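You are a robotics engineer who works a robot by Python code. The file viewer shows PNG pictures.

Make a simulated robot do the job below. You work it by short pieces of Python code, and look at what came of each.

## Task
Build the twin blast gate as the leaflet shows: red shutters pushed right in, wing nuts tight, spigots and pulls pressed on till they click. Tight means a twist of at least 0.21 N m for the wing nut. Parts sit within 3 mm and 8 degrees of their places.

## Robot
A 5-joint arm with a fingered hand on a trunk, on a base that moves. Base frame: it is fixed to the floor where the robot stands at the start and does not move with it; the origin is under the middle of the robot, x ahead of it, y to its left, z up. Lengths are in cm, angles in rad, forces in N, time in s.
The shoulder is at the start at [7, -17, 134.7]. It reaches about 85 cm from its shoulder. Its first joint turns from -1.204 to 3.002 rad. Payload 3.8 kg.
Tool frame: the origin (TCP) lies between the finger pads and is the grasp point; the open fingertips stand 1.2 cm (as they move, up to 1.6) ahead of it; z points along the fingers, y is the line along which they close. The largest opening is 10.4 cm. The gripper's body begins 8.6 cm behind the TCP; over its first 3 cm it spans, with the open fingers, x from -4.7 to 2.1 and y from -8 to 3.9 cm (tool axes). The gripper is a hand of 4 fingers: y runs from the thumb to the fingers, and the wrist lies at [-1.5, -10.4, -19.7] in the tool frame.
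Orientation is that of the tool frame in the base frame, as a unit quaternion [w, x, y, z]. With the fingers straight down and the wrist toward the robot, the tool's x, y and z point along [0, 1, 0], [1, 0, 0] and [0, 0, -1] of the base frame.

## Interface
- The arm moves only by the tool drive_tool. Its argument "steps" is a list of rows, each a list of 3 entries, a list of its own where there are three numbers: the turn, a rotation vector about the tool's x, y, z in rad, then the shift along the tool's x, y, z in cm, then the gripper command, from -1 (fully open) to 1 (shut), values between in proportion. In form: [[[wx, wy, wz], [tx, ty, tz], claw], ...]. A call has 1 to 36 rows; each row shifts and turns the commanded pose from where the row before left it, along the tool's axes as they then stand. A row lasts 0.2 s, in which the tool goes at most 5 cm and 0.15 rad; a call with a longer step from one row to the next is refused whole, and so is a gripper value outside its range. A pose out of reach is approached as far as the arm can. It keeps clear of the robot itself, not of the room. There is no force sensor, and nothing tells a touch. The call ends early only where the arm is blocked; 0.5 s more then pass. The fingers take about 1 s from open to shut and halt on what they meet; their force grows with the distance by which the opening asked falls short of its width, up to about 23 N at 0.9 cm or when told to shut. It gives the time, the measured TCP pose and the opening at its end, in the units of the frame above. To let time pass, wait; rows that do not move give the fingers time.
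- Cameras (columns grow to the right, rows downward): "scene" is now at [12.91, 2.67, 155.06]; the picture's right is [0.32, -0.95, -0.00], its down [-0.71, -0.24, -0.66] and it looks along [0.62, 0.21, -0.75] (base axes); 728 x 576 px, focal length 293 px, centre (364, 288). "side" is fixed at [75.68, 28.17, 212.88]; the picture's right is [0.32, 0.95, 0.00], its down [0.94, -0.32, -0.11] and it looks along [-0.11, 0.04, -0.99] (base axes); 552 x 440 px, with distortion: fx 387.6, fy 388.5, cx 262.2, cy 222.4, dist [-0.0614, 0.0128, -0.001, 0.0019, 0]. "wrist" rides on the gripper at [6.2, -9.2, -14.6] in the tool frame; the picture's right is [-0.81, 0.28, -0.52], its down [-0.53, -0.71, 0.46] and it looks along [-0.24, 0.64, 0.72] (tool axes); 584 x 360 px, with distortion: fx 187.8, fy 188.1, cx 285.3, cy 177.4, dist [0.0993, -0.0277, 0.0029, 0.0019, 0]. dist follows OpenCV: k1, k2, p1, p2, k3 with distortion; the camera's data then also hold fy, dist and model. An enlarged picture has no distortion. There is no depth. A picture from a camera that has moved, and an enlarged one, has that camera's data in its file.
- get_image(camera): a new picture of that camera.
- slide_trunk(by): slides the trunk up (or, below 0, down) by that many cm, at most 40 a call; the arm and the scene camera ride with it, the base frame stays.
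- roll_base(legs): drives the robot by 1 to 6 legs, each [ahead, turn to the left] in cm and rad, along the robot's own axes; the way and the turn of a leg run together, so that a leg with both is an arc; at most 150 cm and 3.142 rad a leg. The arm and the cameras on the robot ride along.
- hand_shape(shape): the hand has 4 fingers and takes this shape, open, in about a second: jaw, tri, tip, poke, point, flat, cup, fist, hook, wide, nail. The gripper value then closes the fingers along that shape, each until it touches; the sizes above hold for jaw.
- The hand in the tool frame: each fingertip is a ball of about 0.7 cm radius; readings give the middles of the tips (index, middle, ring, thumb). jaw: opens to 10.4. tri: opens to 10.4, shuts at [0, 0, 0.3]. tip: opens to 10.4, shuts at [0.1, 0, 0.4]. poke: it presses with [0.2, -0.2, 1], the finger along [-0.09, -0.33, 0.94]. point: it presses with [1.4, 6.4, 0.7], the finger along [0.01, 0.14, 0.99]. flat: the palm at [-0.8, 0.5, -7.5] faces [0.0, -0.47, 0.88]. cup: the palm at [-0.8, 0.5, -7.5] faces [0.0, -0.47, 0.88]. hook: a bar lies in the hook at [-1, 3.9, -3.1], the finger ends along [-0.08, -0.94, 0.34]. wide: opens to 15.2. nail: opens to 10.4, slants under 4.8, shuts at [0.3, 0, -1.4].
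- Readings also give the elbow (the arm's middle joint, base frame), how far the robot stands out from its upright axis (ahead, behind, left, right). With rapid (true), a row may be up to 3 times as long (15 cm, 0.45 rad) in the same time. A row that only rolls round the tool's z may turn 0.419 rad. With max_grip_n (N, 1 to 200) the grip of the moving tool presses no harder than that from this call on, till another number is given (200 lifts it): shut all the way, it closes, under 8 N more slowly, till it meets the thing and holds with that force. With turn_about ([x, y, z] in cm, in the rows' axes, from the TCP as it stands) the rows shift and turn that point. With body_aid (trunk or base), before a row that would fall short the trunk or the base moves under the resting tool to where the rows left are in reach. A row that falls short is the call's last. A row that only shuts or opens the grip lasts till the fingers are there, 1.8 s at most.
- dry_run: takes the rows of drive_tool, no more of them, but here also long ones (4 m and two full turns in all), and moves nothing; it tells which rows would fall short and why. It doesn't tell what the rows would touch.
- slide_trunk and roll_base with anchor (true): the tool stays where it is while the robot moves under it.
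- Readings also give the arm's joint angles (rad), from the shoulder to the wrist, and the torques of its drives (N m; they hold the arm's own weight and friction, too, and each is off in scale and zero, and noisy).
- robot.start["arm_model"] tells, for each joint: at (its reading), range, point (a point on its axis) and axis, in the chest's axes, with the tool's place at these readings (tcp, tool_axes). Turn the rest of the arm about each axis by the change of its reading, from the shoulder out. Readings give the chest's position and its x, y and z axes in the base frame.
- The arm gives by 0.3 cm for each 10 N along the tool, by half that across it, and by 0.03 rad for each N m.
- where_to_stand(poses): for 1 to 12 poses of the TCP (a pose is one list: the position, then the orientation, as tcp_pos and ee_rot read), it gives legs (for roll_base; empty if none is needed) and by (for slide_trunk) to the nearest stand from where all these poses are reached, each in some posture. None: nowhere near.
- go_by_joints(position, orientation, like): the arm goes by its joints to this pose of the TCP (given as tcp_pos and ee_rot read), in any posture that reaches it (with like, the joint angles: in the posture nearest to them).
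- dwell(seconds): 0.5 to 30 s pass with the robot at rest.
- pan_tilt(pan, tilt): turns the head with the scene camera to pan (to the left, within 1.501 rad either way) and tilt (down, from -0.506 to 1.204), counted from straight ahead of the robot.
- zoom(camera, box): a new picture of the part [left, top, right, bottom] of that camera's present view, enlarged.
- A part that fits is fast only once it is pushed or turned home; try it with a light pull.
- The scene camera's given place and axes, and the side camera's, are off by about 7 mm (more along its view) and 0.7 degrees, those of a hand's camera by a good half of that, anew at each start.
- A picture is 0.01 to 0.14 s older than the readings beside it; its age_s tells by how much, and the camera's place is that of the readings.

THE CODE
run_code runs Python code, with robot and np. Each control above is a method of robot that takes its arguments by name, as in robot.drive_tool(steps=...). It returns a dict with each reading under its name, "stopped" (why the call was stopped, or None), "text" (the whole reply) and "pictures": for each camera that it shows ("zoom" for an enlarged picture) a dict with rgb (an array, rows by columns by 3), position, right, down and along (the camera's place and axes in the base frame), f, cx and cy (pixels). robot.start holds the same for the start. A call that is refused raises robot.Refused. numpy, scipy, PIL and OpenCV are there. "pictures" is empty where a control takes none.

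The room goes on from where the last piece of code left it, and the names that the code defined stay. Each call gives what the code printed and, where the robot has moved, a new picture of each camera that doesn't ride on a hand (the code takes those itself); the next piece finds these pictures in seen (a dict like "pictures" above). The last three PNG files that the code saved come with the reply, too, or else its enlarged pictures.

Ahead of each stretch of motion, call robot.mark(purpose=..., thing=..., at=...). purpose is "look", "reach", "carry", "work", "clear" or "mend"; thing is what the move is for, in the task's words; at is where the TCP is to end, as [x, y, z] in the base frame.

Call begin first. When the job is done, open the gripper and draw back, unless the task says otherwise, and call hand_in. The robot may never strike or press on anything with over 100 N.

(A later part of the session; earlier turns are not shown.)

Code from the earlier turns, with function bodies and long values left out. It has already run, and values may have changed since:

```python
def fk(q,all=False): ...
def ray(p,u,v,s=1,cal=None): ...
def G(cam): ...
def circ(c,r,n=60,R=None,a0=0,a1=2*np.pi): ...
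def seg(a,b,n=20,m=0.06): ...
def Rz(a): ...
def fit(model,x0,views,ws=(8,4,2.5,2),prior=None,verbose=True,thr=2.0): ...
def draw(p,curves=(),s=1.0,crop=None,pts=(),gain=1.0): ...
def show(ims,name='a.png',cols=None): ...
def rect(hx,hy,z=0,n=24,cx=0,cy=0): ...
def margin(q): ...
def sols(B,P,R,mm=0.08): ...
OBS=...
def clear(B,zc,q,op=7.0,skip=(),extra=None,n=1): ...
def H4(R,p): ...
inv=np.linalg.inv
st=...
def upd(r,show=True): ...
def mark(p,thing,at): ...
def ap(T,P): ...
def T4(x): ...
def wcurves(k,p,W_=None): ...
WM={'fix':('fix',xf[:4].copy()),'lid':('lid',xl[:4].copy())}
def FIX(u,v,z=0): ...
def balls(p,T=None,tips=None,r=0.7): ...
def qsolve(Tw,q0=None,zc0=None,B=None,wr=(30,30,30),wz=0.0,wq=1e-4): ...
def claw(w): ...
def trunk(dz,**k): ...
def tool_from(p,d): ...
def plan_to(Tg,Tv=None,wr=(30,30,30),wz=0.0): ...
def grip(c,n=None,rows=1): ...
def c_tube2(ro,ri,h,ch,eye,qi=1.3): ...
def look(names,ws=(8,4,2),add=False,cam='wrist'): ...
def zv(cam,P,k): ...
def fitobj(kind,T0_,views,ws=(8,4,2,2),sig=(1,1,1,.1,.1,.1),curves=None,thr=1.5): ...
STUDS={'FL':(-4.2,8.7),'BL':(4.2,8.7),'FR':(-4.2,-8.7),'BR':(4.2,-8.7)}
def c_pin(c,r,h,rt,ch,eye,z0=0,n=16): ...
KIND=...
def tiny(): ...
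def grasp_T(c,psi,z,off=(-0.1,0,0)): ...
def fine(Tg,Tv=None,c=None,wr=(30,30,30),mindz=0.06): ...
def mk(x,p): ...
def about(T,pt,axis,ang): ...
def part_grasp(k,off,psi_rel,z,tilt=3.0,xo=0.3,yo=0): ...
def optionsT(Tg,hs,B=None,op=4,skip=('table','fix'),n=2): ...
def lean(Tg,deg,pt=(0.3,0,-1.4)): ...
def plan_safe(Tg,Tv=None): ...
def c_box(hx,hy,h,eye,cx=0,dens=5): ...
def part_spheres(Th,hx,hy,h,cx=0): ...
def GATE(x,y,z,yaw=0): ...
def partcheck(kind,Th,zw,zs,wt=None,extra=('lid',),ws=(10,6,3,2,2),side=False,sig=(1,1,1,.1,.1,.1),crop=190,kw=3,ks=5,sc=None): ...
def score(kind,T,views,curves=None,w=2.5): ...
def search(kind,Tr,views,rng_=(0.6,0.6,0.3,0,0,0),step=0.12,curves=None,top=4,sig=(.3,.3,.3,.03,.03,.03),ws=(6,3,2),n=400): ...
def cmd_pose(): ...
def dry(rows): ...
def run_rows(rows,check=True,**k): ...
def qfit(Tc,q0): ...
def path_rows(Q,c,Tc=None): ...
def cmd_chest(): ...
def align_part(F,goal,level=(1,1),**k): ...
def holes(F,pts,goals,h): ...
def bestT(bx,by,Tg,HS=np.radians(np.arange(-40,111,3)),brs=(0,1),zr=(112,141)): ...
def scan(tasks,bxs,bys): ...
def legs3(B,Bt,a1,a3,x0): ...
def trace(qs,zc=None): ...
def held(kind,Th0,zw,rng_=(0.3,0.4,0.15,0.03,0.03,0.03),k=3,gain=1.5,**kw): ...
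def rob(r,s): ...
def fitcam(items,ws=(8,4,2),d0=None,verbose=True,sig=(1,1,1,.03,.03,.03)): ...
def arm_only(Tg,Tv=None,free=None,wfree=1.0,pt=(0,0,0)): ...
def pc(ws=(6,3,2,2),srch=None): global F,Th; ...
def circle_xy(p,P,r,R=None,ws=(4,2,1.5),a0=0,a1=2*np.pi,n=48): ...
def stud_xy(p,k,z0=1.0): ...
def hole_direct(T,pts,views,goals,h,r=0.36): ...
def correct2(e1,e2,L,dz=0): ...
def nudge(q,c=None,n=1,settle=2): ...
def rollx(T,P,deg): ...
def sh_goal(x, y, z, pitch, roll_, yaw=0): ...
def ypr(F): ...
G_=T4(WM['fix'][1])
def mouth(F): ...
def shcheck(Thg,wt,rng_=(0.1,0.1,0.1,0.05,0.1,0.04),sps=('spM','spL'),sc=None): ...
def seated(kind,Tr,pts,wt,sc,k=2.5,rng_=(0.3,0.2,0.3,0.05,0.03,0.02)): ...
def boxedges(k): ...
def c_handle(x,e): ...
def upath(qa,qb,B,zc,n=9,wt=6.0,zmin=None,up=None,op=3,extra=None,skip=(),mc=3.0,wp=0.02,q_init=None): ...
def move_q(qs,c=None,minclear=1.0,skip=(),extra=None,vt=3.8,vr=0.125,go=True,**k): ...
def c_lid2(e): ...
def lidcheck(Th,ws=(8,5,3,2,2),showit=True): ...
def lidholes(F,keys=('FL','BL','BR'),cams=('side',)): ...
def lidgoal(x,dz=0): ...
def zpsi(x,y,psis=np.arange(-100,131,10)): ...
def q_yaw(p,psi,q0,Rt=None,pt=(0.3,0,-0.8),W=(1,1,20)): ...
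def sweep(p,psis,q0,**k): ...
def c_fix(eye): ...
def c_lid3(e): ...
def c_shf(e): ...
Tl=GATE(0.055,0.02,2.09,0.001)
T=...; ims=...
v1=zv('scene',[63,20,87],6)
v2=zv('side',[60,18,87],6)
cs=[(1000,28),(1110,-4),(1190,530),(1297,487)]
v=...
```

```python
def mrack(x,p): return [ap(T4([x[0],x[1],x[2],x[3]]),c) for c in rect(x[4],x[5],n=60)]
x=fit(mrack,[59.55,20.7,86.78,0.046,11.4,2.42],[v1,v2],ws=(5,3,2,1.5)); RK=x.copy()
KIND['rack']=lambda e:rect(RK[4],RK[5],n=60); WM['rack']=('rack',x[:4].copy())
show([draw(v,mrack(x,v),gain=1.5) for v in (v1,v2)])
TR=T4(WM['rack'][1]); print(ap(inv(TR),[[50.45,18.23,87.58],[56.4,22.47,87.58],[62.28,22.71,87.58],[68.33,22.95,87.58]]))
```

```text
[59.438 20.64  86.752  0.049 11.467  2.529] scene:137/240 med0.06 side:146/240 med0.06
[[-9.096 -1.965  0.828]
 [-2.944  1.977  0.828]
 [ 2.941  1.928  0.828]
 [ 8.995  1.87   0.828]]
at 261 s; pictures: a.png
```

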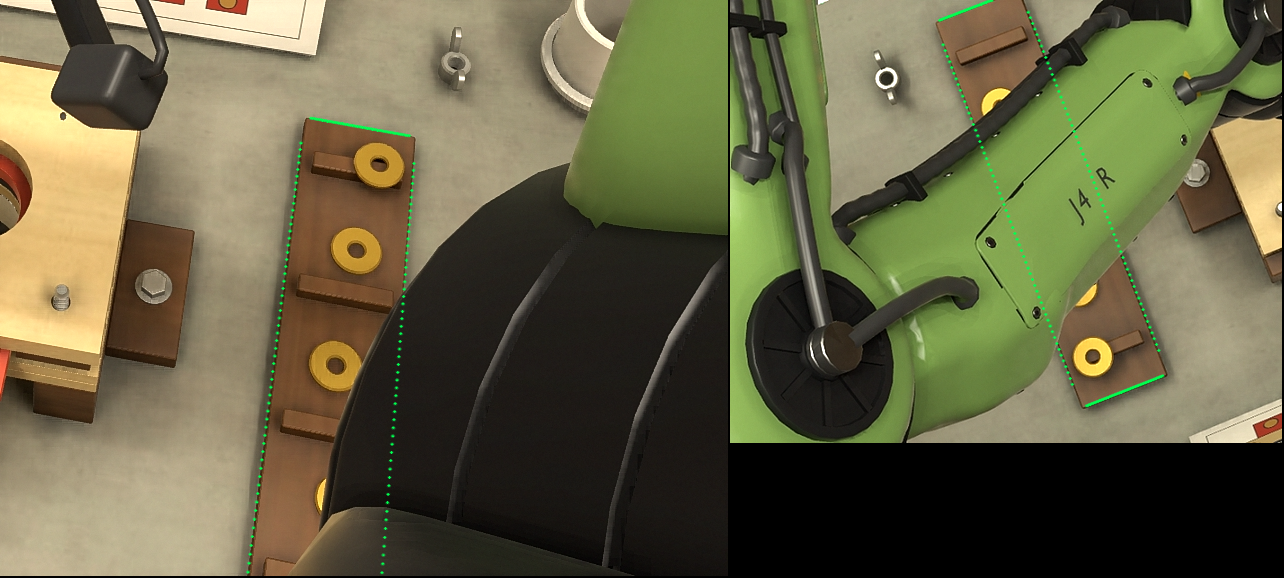

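```python
OBS['fix']=(FIX(0.0,0,-1.4),np.array([6.0,10.5,3.49]),None); OBS['rail']=(FIX(6.6,0,-2),np.array([.6,10.5,3.0]),None)
OBS['handle']=(FIX(0.05,0,3.1),np.array([5.5,.75,1.0]),None)
for k,y in (('shL',4.45),('shR',-4.35)):
    OBS[k]=(FIX(-8.3,y,0.47),np.array([2.3,2.8,.36]),None); OBS['pin'+k[2]]=(FIX(-8.75,y,1.3),np.array([.3,.3,.46]),None)
for i,x_ in enumerate((-9,-3,3,9)): OBS['rib%d'%(i+1)]=(ap(TR,[x_,0,0.41]),np.array([.3,2,.41]),TR[:3,:3])
for k,c,a in (('nut1',(50.1,14.0),0),('nut2',(66.5,14.0),0),('nut3',(75.3,17.25),0),('nutL',(66,67.1),-42)): OBS[k]=(np.array([*c,86.8]),np.array([1.65,.65,.85]),Rz(np.radians(a)))
def nailT(P,psi_deg,z,tilt=2.0,xo=0.3): return about(grasp_T(np.array(P,float),np.radians(psi_deg),z,(xo,0,0)),[0,0,-0.8],[1,0,0],-np.radians(tilt))
def feas(B,P,z,psis,op=3.0,skip=('table','fix'),tilt=2.0,mm=0.06):
    out=[]
    for ps in psis:
        Tg=nailT(P,ps,z,tilt)
        for zc,q,br in sols(B,Tg[:3,3],Tg[:3,:3],mm):
            if 112<zc<142: out.append((ps,zc,q,clear(B,zc,q,op,skip+('legR','legL'))))
    return out
st.r['shape']='nail'
for h in (45,55,62,68,74):
    B=np.r_[st.B[:2],np.radians(h)]; print('h',h)
    for k in ('w1','w2','w3','w4'):
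        o=feas(B,WM[k][1][:3],WM[k][1][2]-0.85,np.arange(60,121,10)); print('  ',k,' '.join(f'{ps}:{zc:.0f}({c[0]:.1f})' for ps,zc,q,c in o))
    for k,c in STUDS.items():
        o=feas(B,FIX(*c),FIX(0,0,2.09)[2]-0.6,np.arange(40,141,10),skip=('table','fix','stud0','stud1','stud2','stud3')); print('  ',k,' '.join(f'{ps}:{zc:.0f}({c[0]:.1f})' for ps,zc,q,c in o))
st.r['shape']='jaw'
```

```text
h 45
   w1 60:129(-0.0) 70:129(0.1) 80:129(0.8)
   w2 60:128(0.6) 100:128(-0.4) 110:128(-0.1) 120:127(0.2)
   w3 90:128(0.5) 100:127(0.6) 110:127(0.6) 120:126(0.2)
   w4 70:129(0.4) 80:128(0.2) 90:128(0.1) 100:127(0.1) 110:126(0.1) 120:126(0.3)
   FL 
   BL 
   FR 100:120(1.9) 110:119(1.7) 120:118(1.5) 130:115(1.4)
   BR 50:122(1.2) 60:122(1.3) 70:122(1.4) 80:121(1.6) 90:121(1.8) 100:120(1.7) 110:118(1.5) 120:115(1.3)
h 55
   w1 60:139(-0.0) 70:137(0.1) 80:135(0.8)
   w2 60:137(0.5) 70:136(0.7) 80:135(-0.0) 90:134(-0.4)
   w3 60:136(0.1) 70:135(0.5) 80:135(0.6) 90:134(0.5)
   w4 60:136(0.6) 70:136(0.4)
   FL 
   BL 
   FR 40:137(2.9) 90:130(2.1) 100:131(1.9) 110:131(1.7) 120:130(1.5) 130:130(1.4) 140:129(1.4)
   BR 40:128(1.2) 50:129(1.2) 60:130(1.3) 70:131(1.4) 80:131(1.6) 90:131(1.8) 100:131(1.7) 110:130(1.5) 120:130(1.3) 130:129(1.2) 140:128(1.2)
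h 62
   w1 80:140(0.8)
   w2 70:141(0.7) 80:139(-0.0) 90:138(-0.4)
   w3 70:140(0.5) 80:139(0.6) 90:138(0.5)
   w4 60:142(0.6) 70:140(0.4) 80:139(0.2) 90:138(0.1) 100:137(0.1)
   FL 90:113(2.0)
   BL 40:135(1.2) 70:121(1.4) 80:119(1.6) 90:118(1.8) 100:116(1.6) 110:113(1.3)
   FR 60:133(3.0) 70:134(2.7) 80:135(2.4) 120:135(1.5) 130:135(1.4)
   BR 50:134(1.2) 60:136(1.3) 80:137(1.6) 100:136(1.7) 110:135(1.5) 120:135(1.3) 130:134(1.2) 140:133(1.2)
h 68
   w1 
   w2 90:141(-0.4)
   w3 90:141(0.5)
   w4 90:141(0.1) 100:139(0.1)
   FL 50:134(1.1) 70:123(1.5) 80:122(1.7) 90:122(2.0) 100:122(2.2) 110:122(2.5) 120:121(2.8) 130:119(3.1) 140:117(2.9)
   BL 40:141(1.2) 60:127(1.3) 70:126(1.4) 80:125(1.6) 90:125(1.8) 100:124(1.6) 110:123(1.3) 120:122(1.3) 130:120(1.2) 140:118(1.2)
   FR 70:141(2.7) 80:140(2.4) 90:140(2.1) 100:139(1.9)
   BR 60:142(1.3) 70:141(1.4) 80:141(1.6) 90:140(1.8)
h 74
   w1 
   w2 
   w3 
   w4 100:141(0.1)
   FL 40:128(1.1) 50:138(1.2) 60:127(1.4) 70:126(1.5) 80:126(1.7) 90:127(2.0) 100:128(2.2) 110:128(2.5) 120:128(2.8) 130:127(3.1) 140:126(2.9)
   BL 60:130(1.3) 70:130(1.4) 80:130(1.6) 90:130(1.8) 100:130(1.6) 110:130(1.4) 120:129(1.3) 130:128(1.2) 140:126(1.2)
   FR 
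   BR 110:142(1.5)
at 261 s; pictures: none, as the robot has not moved
```

```python
src='''
def solveT(Tg,B=None,q0=None,zc0=None):
    B=st.B if B is None else B; c=[]
    if q0 is None:
        for dpsi in (0,6,-6,12,-12,20,-20):
            s=sols(B,Tg[:3,3],Rz(np.radians(dpsi))@Tg[:3,:3],0.0)
            c+=[(q,zc) for zc,q,br in s]
            if c: break
    else: c=[(q0,zc0)]
    o=[qsolve(Tg,q,zc,B=B) for q,zc in c]; o=[a for a in o if a[2][0]<0.02 and abs(a[2][1]).max()<0.1]
    o.sort(key=lambda a:np.abs(a[0]-st.q).sum()); return o[0][:2]
def goto(Tg,hover,c=None,op=3,extra=None,lift=None,mc=2.0,wt=1.0,skip=(),q0=None,zc0=None,go=True,zmin=None,vr=0.125):
    q,zc=solveT(Tg,q0=q0,zc0=zc0); zt=max(st.zc,zc+(hover if lift is None else lift)); print('goal q',q,'zc',round(zc,2),'travel',round(zt,1),'margin',round(float(margin(q)),2))
    Q=upath(st.q,q,st.B,zt,n=7,wt=wt,op=op,extra=extra,mc=mc,skip=skip,zmin=zmin)
    if not go: return
    if zt>st.zc+0.3: trunk(zt-st.zc)
    move_q(Q,c,extra=extra,skip=skip,minclear=0.6,vr=vr)
    if st.zc-(zc+hover)>0.4: trunk(zc+hover-st.zc)
'''
exec(src); open('lib25.py','w').write(src)
for k in ('w1','w2'): WM[k][1][2]=87.0
WM['w2'][1][:2]=[59.28,20.65]
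Tw=nailT(WM['w1'][1][:3],85,86.75-0.6)
mark('reach','first brass washer',Tw[:3,3])
q,zc=solveT(Tw); print(q,zc)
trunk(zc+2.6-st.zc)
upd(robot.hand_shape(shape='nail')); st.wmax=9.5; st.c=-1
goto(Tw,2.5,claw(2.8),op=3.1)
print(st.tips)
look([('rack',ap(TR,[-8,0,0]),2),('rack',ap(TR,[2,0,0]),2.5),('lid',FIX(-2,-5,2),3)]); 
v=zv('wrist',WM['w1'][1][:3]+[0,0,0.8],4); show([draw(st.wr,wcurves('rack',st.wr)+wcurves('lid',st.wr),gain=1.3),draw(v,wcurves('w1',v)+balls(v,st.Tv),gain=1.3)])
```

```text
[-1.104  0.937  1.942 -0.076  0.615] 139.7375503450602
t261.9 tcp[ 59.39  41.08 107.15] psi92.59 tilt[-4.62  1.73] w3.97 B[17.45 19.52] h63.21 zc142.41 q[-0.843  1.897  2.307 -0.468  1.454] tau[ 6.44  9.86  2.   -0.08  0.11]
t262.8 tcp[ 59.36  41.12 107.19] psi92.71 tilt[-4.62  1.84] w8.84 B[17.43 19.53] h63.21 zc142.41 q[-0.843  1.899  2.309 -0.468  1.454] tau[ 5.87  8.82  1.35 -0.02  0.09]
goal q [-1.103  0.94   1.943 -0.078  0.617] zc 139.7 travel 142.4 margin 0.05
[ 59.  39. 105.] psi 93 tilt 4 (10.4, 'handle') | [ 59.  36. 102.] psi 93 tilt 3 (8.1, 'handle') | [ 59.  34. 100.] psi 93 tilt 2 (6.6, 'handle') | [59. 31. 98.] psi 92 tilt 2 (4.5, 'stud2') | [58. 29. 95.] psi 91 tilt 2 (2.0, 'stud2') | [57. 26. 93.] psi 89 tilt 2 (1.9, 'fix') | [56. 23. 91.] psi 87 tilt 2 (3.1, 'fix') | [54. 20. 89.] psi 84 tilt 2 (2.7, 'rib2') | 
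rows 10 off 0.01 share 0.4 clear -1.1 fix
Traceback (most recent call last):
  File "code166", line 28, in <module>
    goto(Tw,2.5,claw(2.8),op=3.1)
    ~~~~^^^^^^^^^^^^^^^^^^^^^^^^^
Exception: too close
at 263 s; pictures: scene, side
```

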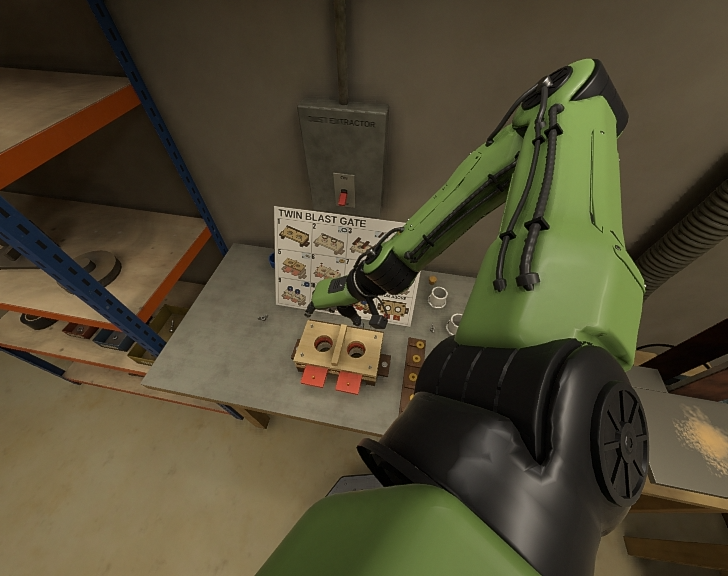

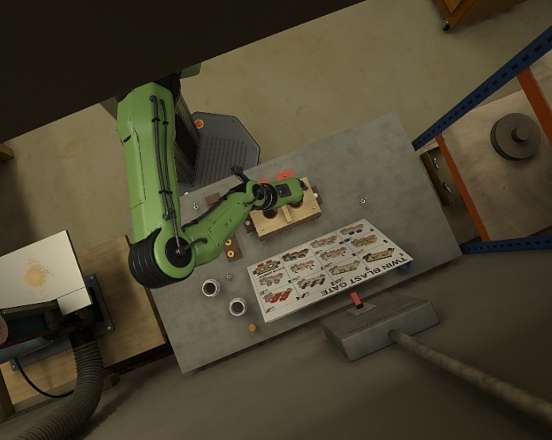

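```python
s=open('lib23.py').read().replace("go=True,**k):","go=True,op=None,**k):").replace("cl=min(clear(st.B,st.zc,q,max(st.w,2),skip+('legR','legL'),extra) for q in Q[1:])","cl=min(clear(st.B,st.zc,q,max(st.w,2) if op is None else max(op,st.w-1.2*i),skip+('legR','legL'),extra) for i,q in enumerate(Q[1:]))")
exec(s); open('lib23.py','w').write(s)
s=open('lib25.py').read().replace("minclear=0.6,vr=vr)","minclear=0.6,vr=vr,op=op)"); exec(s); open('lib25.py','w').write(s)
goto(Tw,2.5,claw(2.8),op=3.1,mc=2.7)
print(st.tips)
look([('rack',ap(TR,[-8,0,0]),2),('rack',ap(TR,[2,0,0]),2.5),('lid',FIX(-2,-5,2),3)]); 
v=zv('wrist',WM['w1'][1][:3]+[0,0,0.8],4); show([draw(st.wr,wcurves('rack',st.wr)+wcurves('lid',st.wr),gain=1.3),draw(v,wcurves('w1',v)+balls(v,st.Tv),gain=1.3)])
```

```text
goal q [-1.103  0.94   1.943 -0.078  0.617] zc 139.7 travel 142.4 margin 0.05
[ 60.  39. 105.] psi 92 tilt 4 (10.7, 'handle') | [ 60.  37. 103.] psi 91 tilt 3 (8.5, 'handle') | [ 60.  35. 100.] psi 91 tilt 3 (6.7, 'handle') | [60. 32. 98.] psi 90 tilt 2 (5.3, 'stud2') | [59. 28. 95.] psi 89 tilt 1 (2.6, 'stud2') | [58. 24. 92.] psi 87 tilt 1 (2.5, 'fix') | [56. 21. 90.] psi 86 tilt 0 (3.6, 'rib2') | [54. 20. 89.] psi 84 tilt 2 (2.7, 'rib2') | 
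rows 10 off 0.01 share 0.4 clear 2.3 fix
t264.6 tcp[60.09 31.3  97.38] psi90.24 tilt[-2.18  0.57] w3.35 B[17.4  19.64] h63.21 zc142.46 q[-0.99   1.454  2.128 -0.302  1.045] tau[1.83 8.82 2.86 0.18 0.04]
time_s: 264.6
tcp_pos: [60.09, 31.3, 97.38]
ee_rot: [0.019, -0.002, 1.0, 0.005]
grip_width: 3.35
shape: nail
fingertips: [[0.24, 2.18, -1.36], [-0.95, -0.45, -4.65], [-2.43, -0.71, -5.53], [0.23, -2.54, -1.46]]
joint angles: [-0.99, 1.454, 0.0, 2.128, 0.0, -0.302, 1.045]
joint torques: [1.83, 8.82, -0.08, 2.86, 0.0, 0.18, 0.04]
elbow: [65.02, 1.35, 137.8]
out of reach, approached as far as the arm can: row 5 (row 5: the arm can't take that pose from this posture; short by 1.3 cm and 0.0 rad)
joints allow a turn about the tool's z of: [0.175, -0.175]
trunk travel left (down, up): [-87.6, 6.4]
robot x, y, heading: [17.47, 19.47, 1.101]
stands out: [35.5, 27.2, 30.9, 57.7]
chest position: [17.4, 19.64, 142.46]
chest axes: [[0.4507, 0.8927, 0.0001], [-0.8927, 0.4507, 0.0002], [0.0002, -0.0002, 1.0]]
head pan, tilt: [-0.85, 0.901]
Traceback (most recent call last):
  File "code167", line 4, in <module>
    goto(Tw,2.5,claw(2.8),op=3.1,mc=2.7)
    ~~~~^^^^^^^^^^^^^^^^^^^^^^^^^^^^^^^^
Exception: stopped
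at 265 s; pictures: scene, side
```

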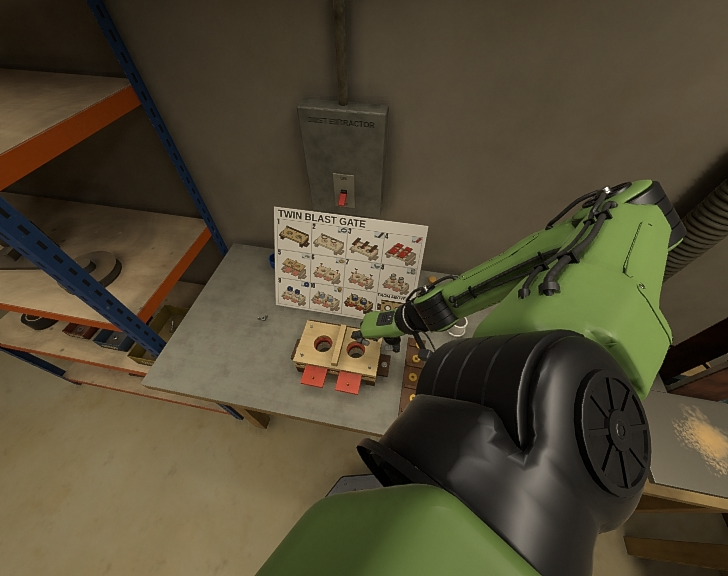

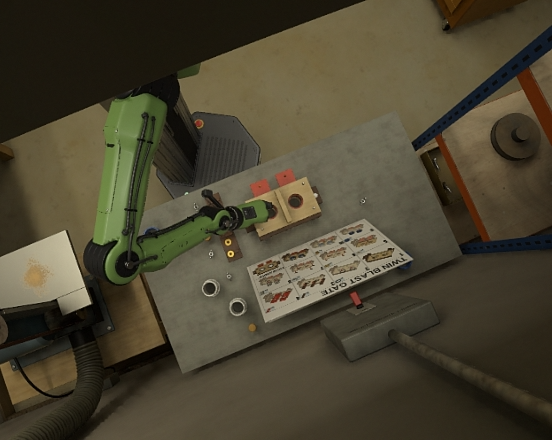

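```python
Tc=cmd_chest(); print((inv(fk(st.q))@Tc)[:3,3])
s=open('lib25.py').read().replace("vr=vr,op=op)","vr=vr,op=op,vt=2.5)"); exec(s); open('lib25.py','w').write(s)
goto(Tw,2.5,claw(2.8),op=3.1,mc=2.5)
print(st.tips)
look([('rack',ap(TR,[-8,0,0]),2),('rack',ap(TR,[2,0,0]),2.5),('lid',FIX(-2,-5,2),3)]); 
v=zv('wrist',WM['w1'][1][:3]+[0,0,0.8],4); show([draw(st.wr,wcurves('rack',st.wr)+wcurves('lid',st.wr),gain=1.3),draw(v,wcurves('w1',v)+balls(v,st.Tv),gain=1.3)])
```

```text
[0.083 0.164 0.233]
goal q [-1.103  0.938  1.938 -0.073  0.616] zc 139.77 travel 142.5 margin 0.05
[60. 30. 96.] psi 91 tilt 1 (3.7, 'stud2') | [59. 29. 96.] psi 92 tilt 1 (2.6, 'stud2') | [59. 27. 95.] psi 93 tilt 1 (2.2, 'fix') | [58. 25. 93.] psi 92 tilt 0 (2.3, 'fix') | [57. 24. 92.] psi 90 tilt 0 (2.6, 'fix') | [56. 22. 91.] psi 89 tilt 1 (3.3, 'fix') | [55. 21. 90.] psi 87 tilt 1 (3.3, 'rib2') | [54. 20. 89.] psi 84 tilt 2 (2.6, 'rib2') | 
rows 8 off 0.29 share 0.4 clear 2.2 fix
t266.6 tcp[54.38 19.39 88.58] psi84.97 tilt[-0.48  2.2 ] w3.12 B[17.4  19.63] h63.21 zc142.47 q[-1.1    0.93   1.927 -0.066  0.606] tau[-2.66  6.06  2.94  0.46  0.05]
[[ 0.13  2.34 -1.39]
 [-0.95 -0.45 -4.65]
 [-2.53 -0.68 -5.44]
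 [ 0.23 -2.43 -1.43]]
cam wrist [ 0.007 -0.102  0.038  0.001 -0.001 -0.004] 441 / 581 med 0.24
seen tcp [54.399 19.487 88.701] psi 85.13 tilt [-0.5   2.04]
at 267 s; pictures: scene, side, a.png
```

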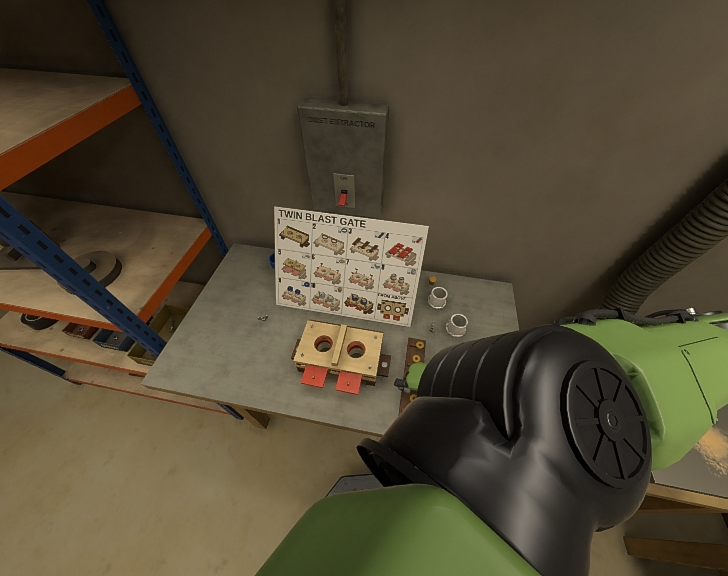

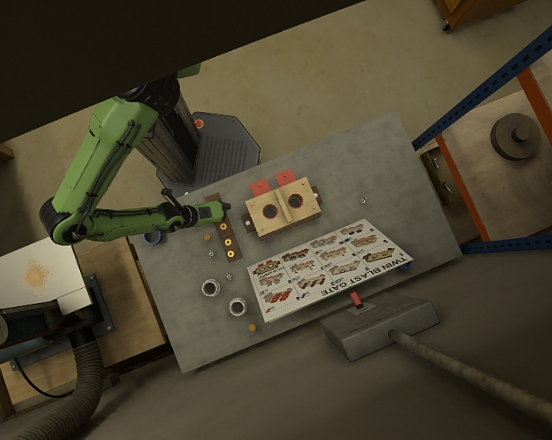

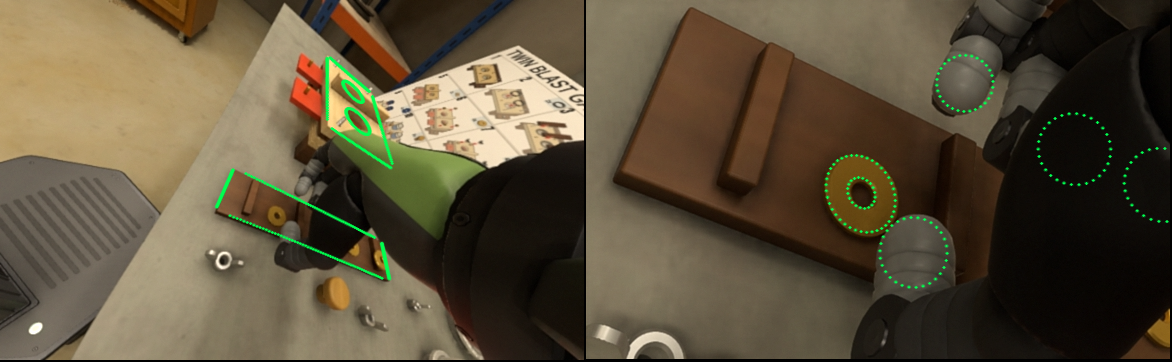

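```python
look([('lid',FIX(0,0,2),5),('fix',FIX(0,0,2),5),'spig1','spig2'],cam='scene')
for k,cams in (('w1',('wrist',)),('w2',('side',)),('w3',('side',)),('w4',('side','scene'))):
    P=WM[k][1][:3]; vs=[zv(c,P,6) for c in cams]; T,C=fitobj('wash',H4(np.eye(3),P),vs,ws=(6,3,2),sig=(1,1,0.001,.0005,.0005,.0005)); print(k,T[:3,3]-P); WM[k]=('wash',np.r_[T[:3,3],0])
Pi,Pt=ap(st.Tv,st.tips[[0,3]])
a=zv('wrist',Pi,6); b=zv('wrist',Pt,6); c=zv('scene',Pi,6); d=zv('side',Pi,6)
ax=lambda P:[P+st.Tv[:3,:3]@np.array(o) for o in ([0,0,0],[0,0,0.7],[0,-0.7,0],[0,0.7,0])]
show([draw(a,gain=2.2,crop=(Pi,90),s=3,pts=ax(Pi)),draw(b,gain=2.2,crop=(Pt,90),s=3,pts=ax(Pt)),draw(c,gain=2,crop=(Pi,60),s=4.5,pts=ax(Pi)),draw(d,gain=2,crop=(Pi,60),s=4.5,pts=ax(Pi))],cols=2)
print('target',nailT(WM['w1'][1][:3],85,86.15,xo=0.25)[:3,3],'seen',st.Tv[:3,3])
```

```text
cam scene [-0.044 -0.005 -0.018  0.     0.001 -0.   ] 663 / 709 med 0.1
[-0.018  0.011 -0.     0.    -0.    -0.   ] wrist:23/60 med0.44
w1 [-0.018  0.011 -0.   ]
[ 0.011  0.018 -0.     0.    -0.     0.   ] side:60/60 med0.11
w2 [ 0.011  0.018 -0.   ]
[ 0.004  0.014 -0.     0.    -0.    -0.   ] side:60/60 med0.12
w3 [ 0.004  0.014 -0.   ]
[ 0.     0.003 -0.    -0.    -0.     0.   ] side:60/60 med0.07 scene:37/60 med0.22
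w4 [ 0.     0.003 -0.   ]
target [54.079 19.596 86.15 ] seen [54.399 19.487 88.701]
at 267 s; pictures: a.png
```

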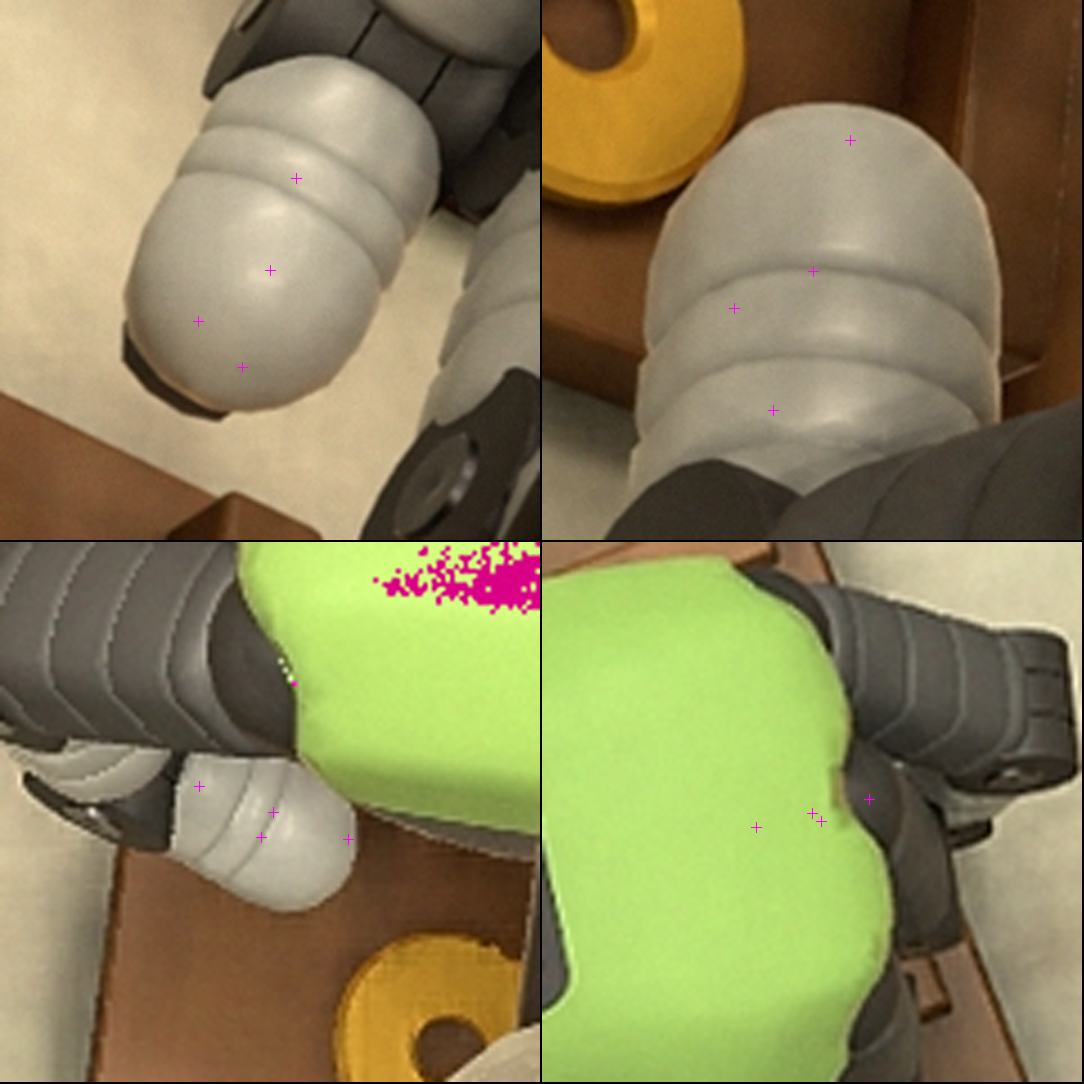

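```python
Tw=nailT(WM['w1'][1][:3],85,86.15,tilt=1.5,xo=0.22)
fine(Tw)
rk=[('rack',ap(TR,[-8,0,0]),2),('rack',ap(TR,[2,0,0]),2.5),('lid',FIX(-2,-5,2),3)]
look(rk); print(Tw[:3,3],st.tips[[0,3]])
v=zv('wrist',WM['w1'][1][:3],6); c=zv('scene',WM['w1'][1][:3],6); show([draw(v,gain=2,s=1.4),draw(c,gain=2,crop=(WM['w1'][1][:3],70),s=3.6)])
```

```text
dq [-0.009  0.011  0.021 -0.021  0.016] trunk -2.86 err (np.float64(0.0), array([ 0., -0., -0.]))
t267.2 tcp[53.86 19.67 89.  ] psi85.07 tilt[0.4  1.24] w3.12 B[17.45 19.69] h63.21 zc142.21 q[-1.114  0.953  1.958 -0.096  0.632] tau[-2.86  6.2   2.29  0.49  0.09]
t268.2 tcp[53.91 19.71 86.28] psi84.95 tilt[0.4  1.24] w3.12 B[17.41 19.75] h63.21 zc139.49 q[-1.112  0.951  1.958 -0.094  0.63 ] tau[-3.19  4.98  2.86  0.56  0.04]
cam wrist [ 0.025 -0.162  0.055 -0.003 -0.001 -0.   ] 318 / 472 med 0.26
seen tcp [53.956 19.623 86.251] psi 84.96 tilt [0.34 1.07]
[54.048 19.591 86.15 ] [[ 0.13  2.34 -1.39]
 [ 0.23 -2.43 -1.43]]
at 268 s; pictures: scene, side, a.png
```

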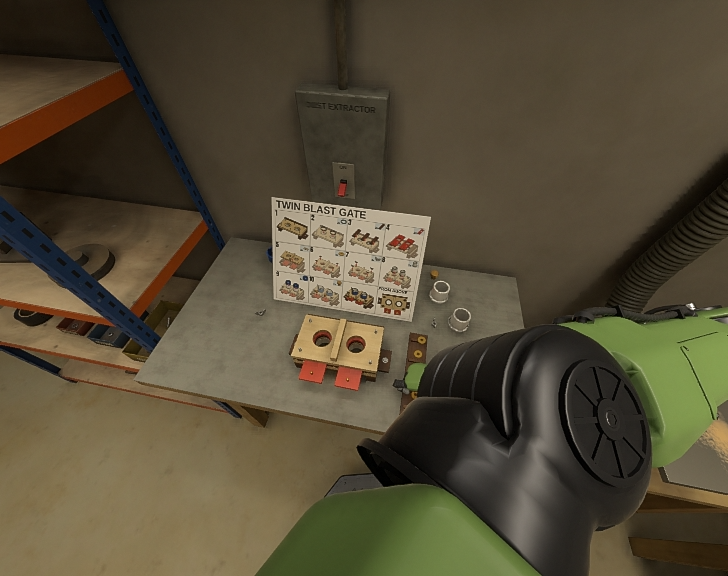

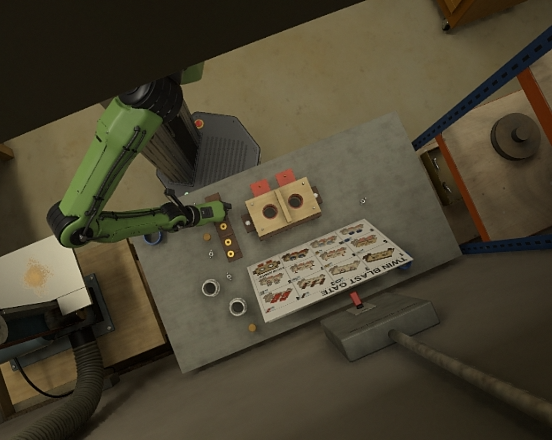

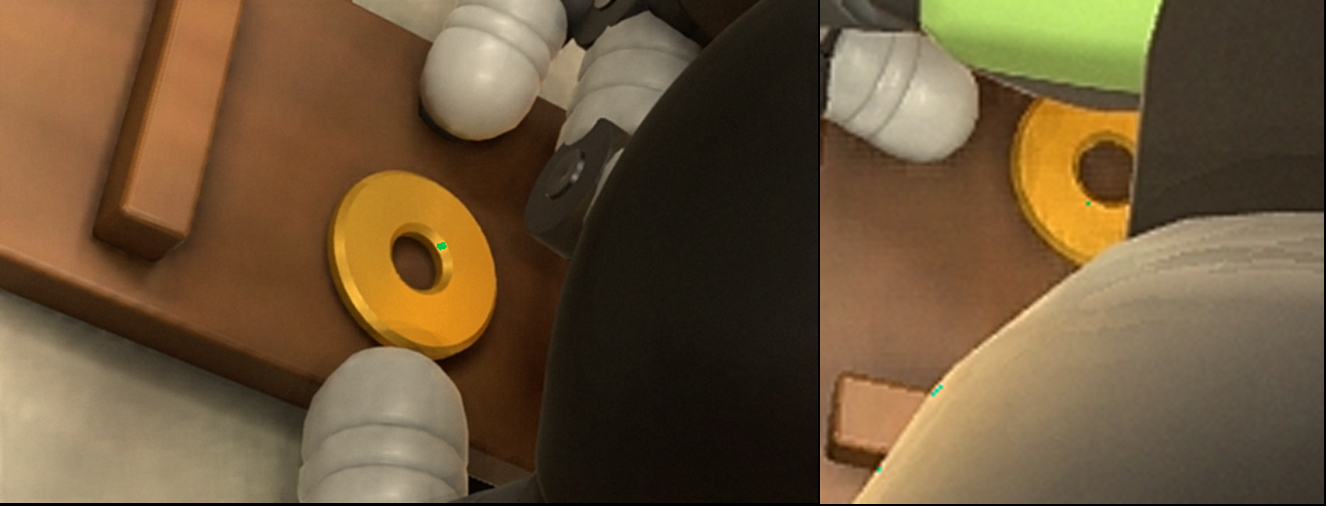

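```python
trunk(-0.18); print(st.tips[[0,3]])
grip(1,5,rows=4)
v=zv('wrist',WM['w1'][1][:3],6); a=draw(v,gain=2,s=1.1)
mark('carry','first brass washer',FIX(-4.2,-8.7,1.5))
trunk(2.0); print(st.tips[[0,3]])
st.wr=G('wrist'); st.Tv=tool_from(st.wr,np.zeros(6)); v=zv('wrist',ap(st.Tv,[0.3,0,-0.8]),6); show([a,draw(v,gain=2,s=1.1)])
```

```text
t268.7 tcp[53.92 19.64 86.  ] psi85.06 tilt[0.52 1.47] w3.14 B[17.34 19.57] h63.21 zc139.42 q[-1.112  0.953  1.958 -0.093  0.634] tau[-3.33  5.66  2.88  0.27  0.09]
[[ 0.22  2.14 -1.55]
 [ 0.23 -2.43 -1.43]]
t270.0 tcp[53.89 19.69 86.05] psi85.06 tilt[0.52 1.47] w1.88 B[17.34 19.58] h63.21 zc139.43 q[-1.112  0.955  1.958 -0.093  0.634] tau[-3.69  5.67  2.25  0.05  0.09]
tips [[0.24, 1.02, -1.41], [-0.95, -0.45, -4.65], [-2.53, -0.68, -5.44], [0.14, -2.38, -1.48]]
t271.0 tcp[53.96 19.49 87.97] psi84.95 tilt[0.4  1.36] w0.36 B[17.4  19.55] h63.21 zc141.36 q[-1.114  0.951  1.957 -0.094  0.63 ] tau[-3.46  6.27  3.29  0.35  0.09]
[[ 0.33  0.34 -1.25]
 [ 0.21 -1.61 -1.43]]
at 271 s; pictures: scene, side, a.png
```

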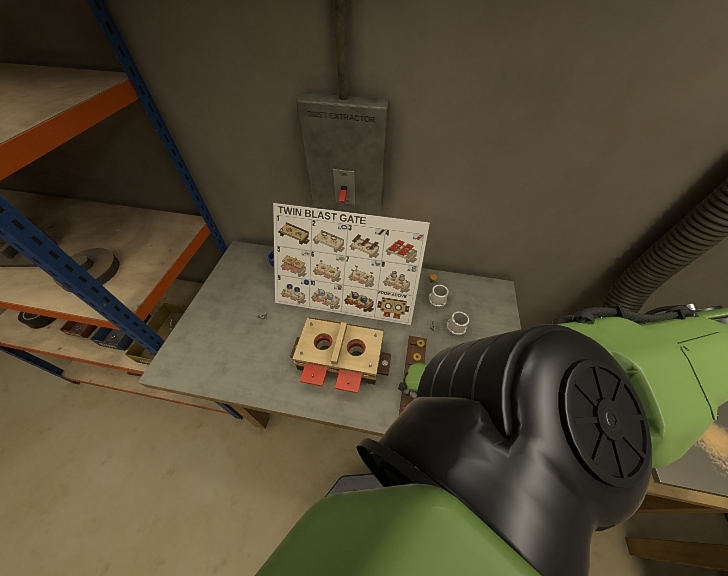

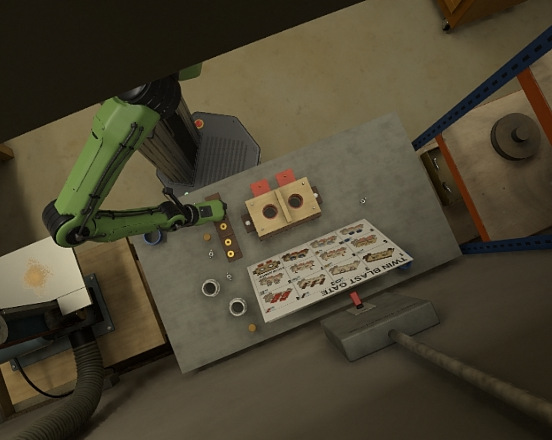

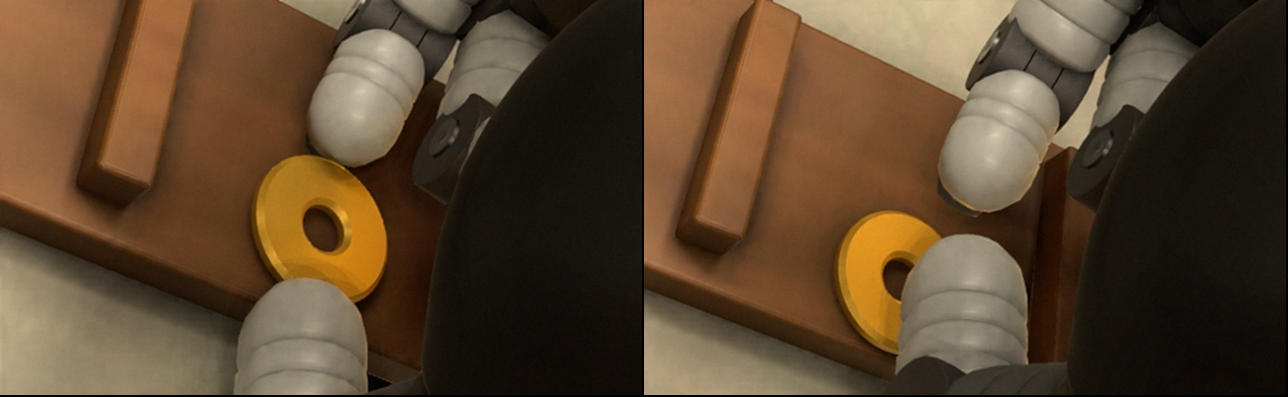

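```python
look(rk)
P=WM['w1'][1][:3]+[-0.05,-0.55,0]; vs=[zv('wrist',P,6)]; T,C=search('wash',H4(np.eye(3),P),vs,(0.3,0.3,0,0,0,0),sig=(1,1,0.001,.0005,.0005,.0005)); print(T[:3,3],ap(inv(TR),T[:3,3])); WM['w1']=('wash',np.r_[T[:3,3],0])
show([draw(vs[0],C[0],gain=1.8)])
for ps in (85,75,65,55):
    try: q,zc=solveT(nailT(T[:3,3],ps,86.22,tilt=0),q0=st.q,zc0=140); print(ps,q,zc,clear(st.B,zc,q,3.1,('table','fix','legR'),n=2))
    except Exception as e: print(ps,'no')
```

```text
cam wrist [-0.035 -0.056  0.052 -0.    -0.    -0.003] 402 / 530 med 0.25
seen tcp [53.925 19.588 87.971] psi 85.11 tilt [0.27 1.3 ]
scores [28, 28, 28, 28]
[-0. -0.  0. -0. -0. -0.] wrist:34/60 med0.25
[53.816 19.042 87.   ] [-5.694 -1.319  0.248]
85 [-1.12   0.966  1.96  -0.114  0.639] 139.65152872373767 [(1.1, 'nut1'), (1.4, 'rib2')]
75 [-1.052  0.817  1.921 -0.181  0.644] 141.68127695408566 [(0.4, 'nut1'), (1.0, 'rib2')]
65 [-0.951  0.641  1.816 -0.213  0.616] 145.25647183193595 [(-0.3, 'nut1'), (0.6, 'rib2')]
55 no
at 271 s; pictures: a.png
```

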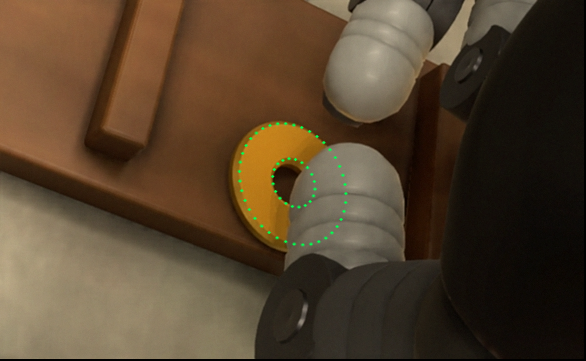

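```python
Pw=WM['w1'][1][:3].copy(); u=np.array([np.cos(np.radians(85)),np.sin(np.radians(85)),0])
Tw=nailT(Pw+0.4*u,85,86.24,tilt=0.0,xo=0.22)
mark('mend','first brass washer',Tw[:3,3])
q,dz=plan_to(Tw,st.Tv)
run_rows(path_rows(np.linspace(st.q,q,4),claw(2.8))+[[[0,0,0],[0,0,0],claw(2.8)]]); print(st.tips[[0,3]])
look(rk); trunk(86.24-(st.Tv[2,3]+st.T[2,3])/2)
look(rk); print(Tw[:3,3],st.tips[[0,3]])
v=zv('wrist',Pw,6); show([draw(v,gain=2,s=1.4)])
```

```text
dq [-0.006  0.017  0.014 -0.032  0.014] trunk -1.85 err (np.float64(0.0), array([ 0., -0., -0.]))
t272.0 tcp[53.96 19.29 88.04] psi84.27 tilt[0.01 0.23] w3.09 B[17.34 19.64] h63.21 zc141.53 q[-1.114  0.953  1.965 -0.124  0.637] tau[-2.62  5.13  2.88  0.31 -0.04]
[[ 0.24  2.29 -1.25]
 [ 0.25 -2.34 -1.5 ]]
cam wrist [ 0.048  0.002  0.142  0.001 -0.001 -0.002] 389 / 547 med 0.27
seen tcp [54.078 19.496 88.125] psi 84.58 tilt [-0.09  0.37]
t272.9 tcp[54.   19.54 86.33] psi84.38 tilt[0.12 0.11] w3.09 B[17.36 19.6 ] h63.21 zc139.65 q[-1.115  0.962  1.97  -0.127  0.644] tau[-3.21  5.45  2.57  0.51  0.04]
cam wrist [ 0.039  0.062  0.149  0.    -0.002 -0.004] 381 / 470 med 0.27
seen tcp [54.114 19.498 86.307] psi 84.65 tilt [0.07 0.1 ]
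[54.07  19.422 86.24 ] [[ 0.24  2.29 -1.25]
 [ 0.25 -2.34 -1.5 ]]
at 273 s; pictures: scene, side, a.png
```

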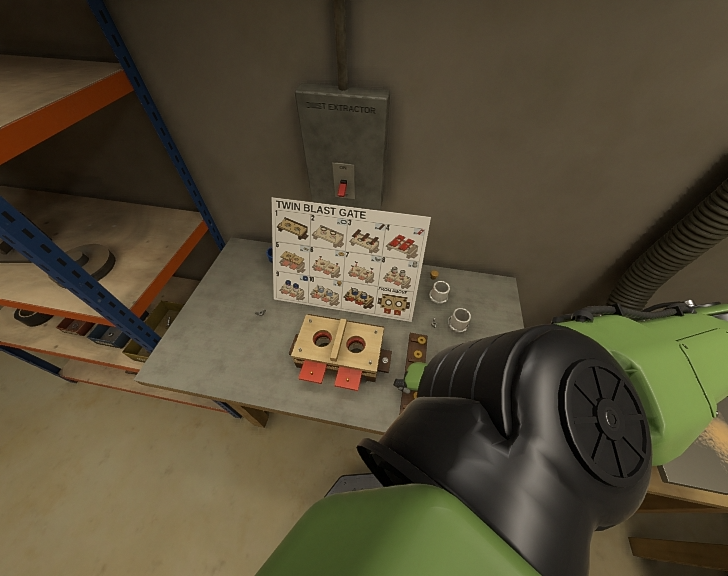

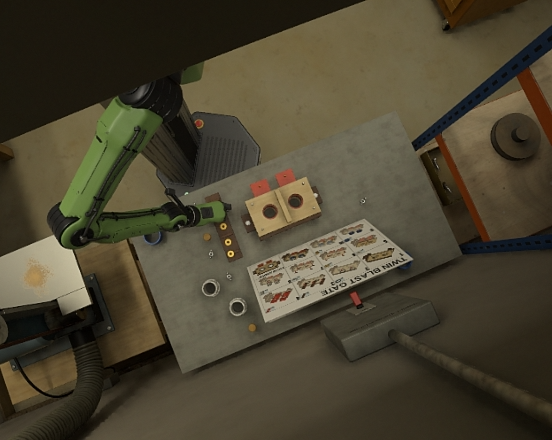

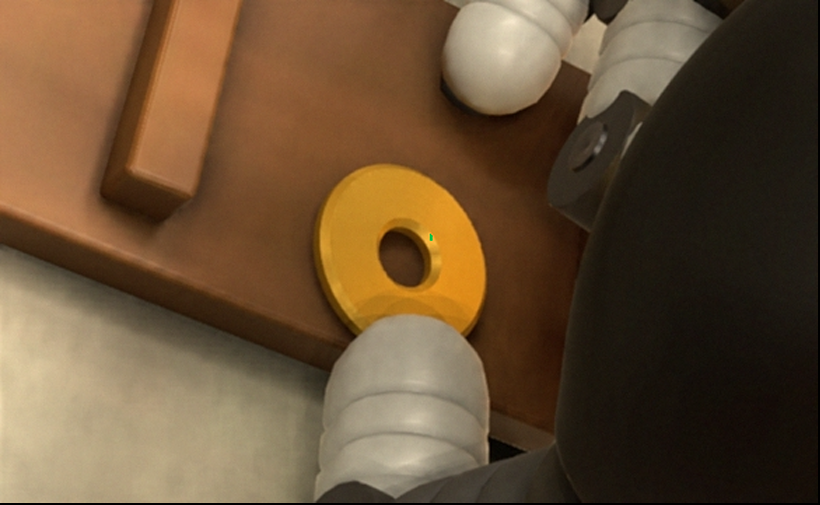

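```python
trunk(-0.07); look(rk)
grip(claw(1.65),5,rows=2)
st.wr=G('wrist'); look(rk)
v=zv('wrist',Pw,6); show([draw(v,wcurves('w1',v),gain=2,s=1.4)])
```

```text
t273.4 tcp[54.1  19.45 86.09] psi84.27 tilt[0.01 0.23] w3.09 B[17.37 19.59] h63.21 zc139.66 q[-1.114  0.956  1.967 -0.124  0.639] tau[-2.75  5.2   3.05  0.46  0.02]
cam wrist [ 0.048  0.01  -0.017 -0.002 -0.002 -0.002] 371 / 465 med 0.27
seen tcp [54.115 19.449 86.258] psi 84.48 tilt [-0.02  0.13]
t274.6 tcp[54.1  19.47 86.1 ] psi84.27 tilt[0.01 0.23] w1.81 B[17.37 19.59] h63.21 zc139.66 q[-1.114  0.956  1.967 -0.124  0.639] tau[-3.09  6.35  3.1   0.48  0.  ]
tips [[0.29, 1.48, -1.38], [-0.88, -0.39, -4.65], [-2.46, -0.7, -5.59], [0.29, -1.68, -1.49]]
cam wrist [ 0.04   0.012 -0.038 -0.002 -0.001 -0.003] 364 / 463 med 0.3
seen tcp [54.113 19.455 86.276] psi 84.5 tilt [-0.07  0.13]
at 275 s; pictures: scene, side, a.png
```

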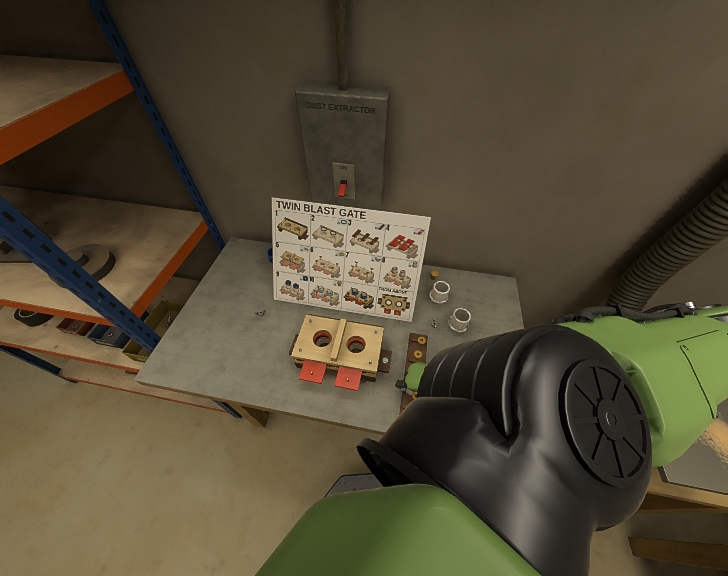

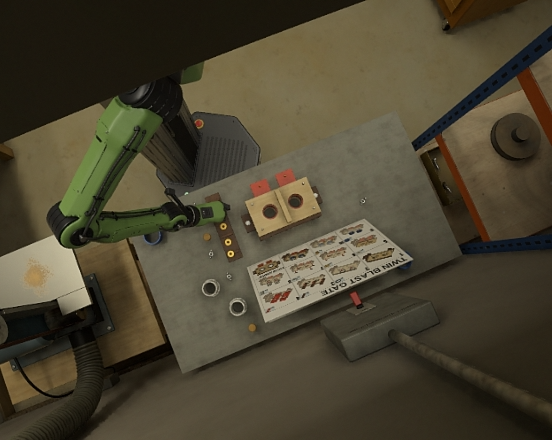

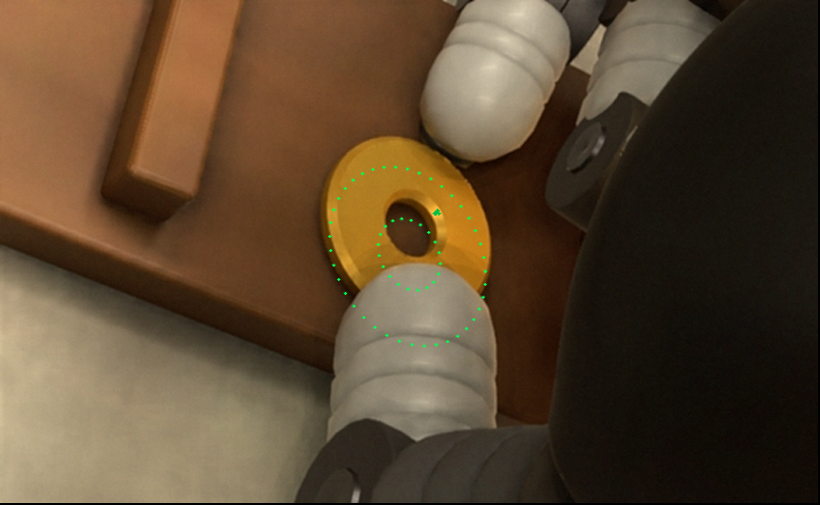

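```python
grip(1,5,rows=3)
mark('carry','first brass washer',FIX(-4.2,-8.7,1.5))
trunk(2.6); print(st.tips[[0,3]])
def c_wash(e): return c_tube2(1.05,0.37,0.25,0.06,e,qi=1.2)
Thw0=H4(np.diag([1,-1,-1.]),[0.25,-0.1,-0.75])
KIND['wash2']=lambda e:[circ([0,0,0],0.985,40),circ([0,0,0],0.45,20)]
st.wr=G('wrist'); st.Tv=tool_from(st.wr,np.zeros(6)); v=zv('wrist',ap(st.Tv,[0.3,0,-0.8]),6); show([draw(v,[ap(st.Tv@Thw0,c) for c in KIND['wash2'](0)],gain=2,s=1.6)])
```

```text
t275.9 tcp[54.11 19.46 86.09] psi84.27 tilt[0.01 0.23] w1.55 B[17.38 19.6 ] h63.21 zc139.66 q[-1.114  0.956  1.967 -0.124  0.639] tau[-3.36  5.39  3.07  0.46  0.07]
tips [[0.29, 1.48, -1.38], [-0.83, -0.38, -5.54], [-2.45, -0.6, -6.18], [0.36, -1.49, -1.53]]
t276.8 tcp[53.97 19.45 88.73] psi84.38 tilt[0.12 0.11] w1.55 B[17.48 19.6 ] h63.21 zc142.11 q[-1.115  0.96   1.969 -0.126  0.642] tau[-2.85  4.68  2.8   0.37  0.04]
[[ 0.29  1.48 -1.38]
 [ 0.36 -1.49 -1.53]]
at 277 s; pictures: scene, side, a.png
```

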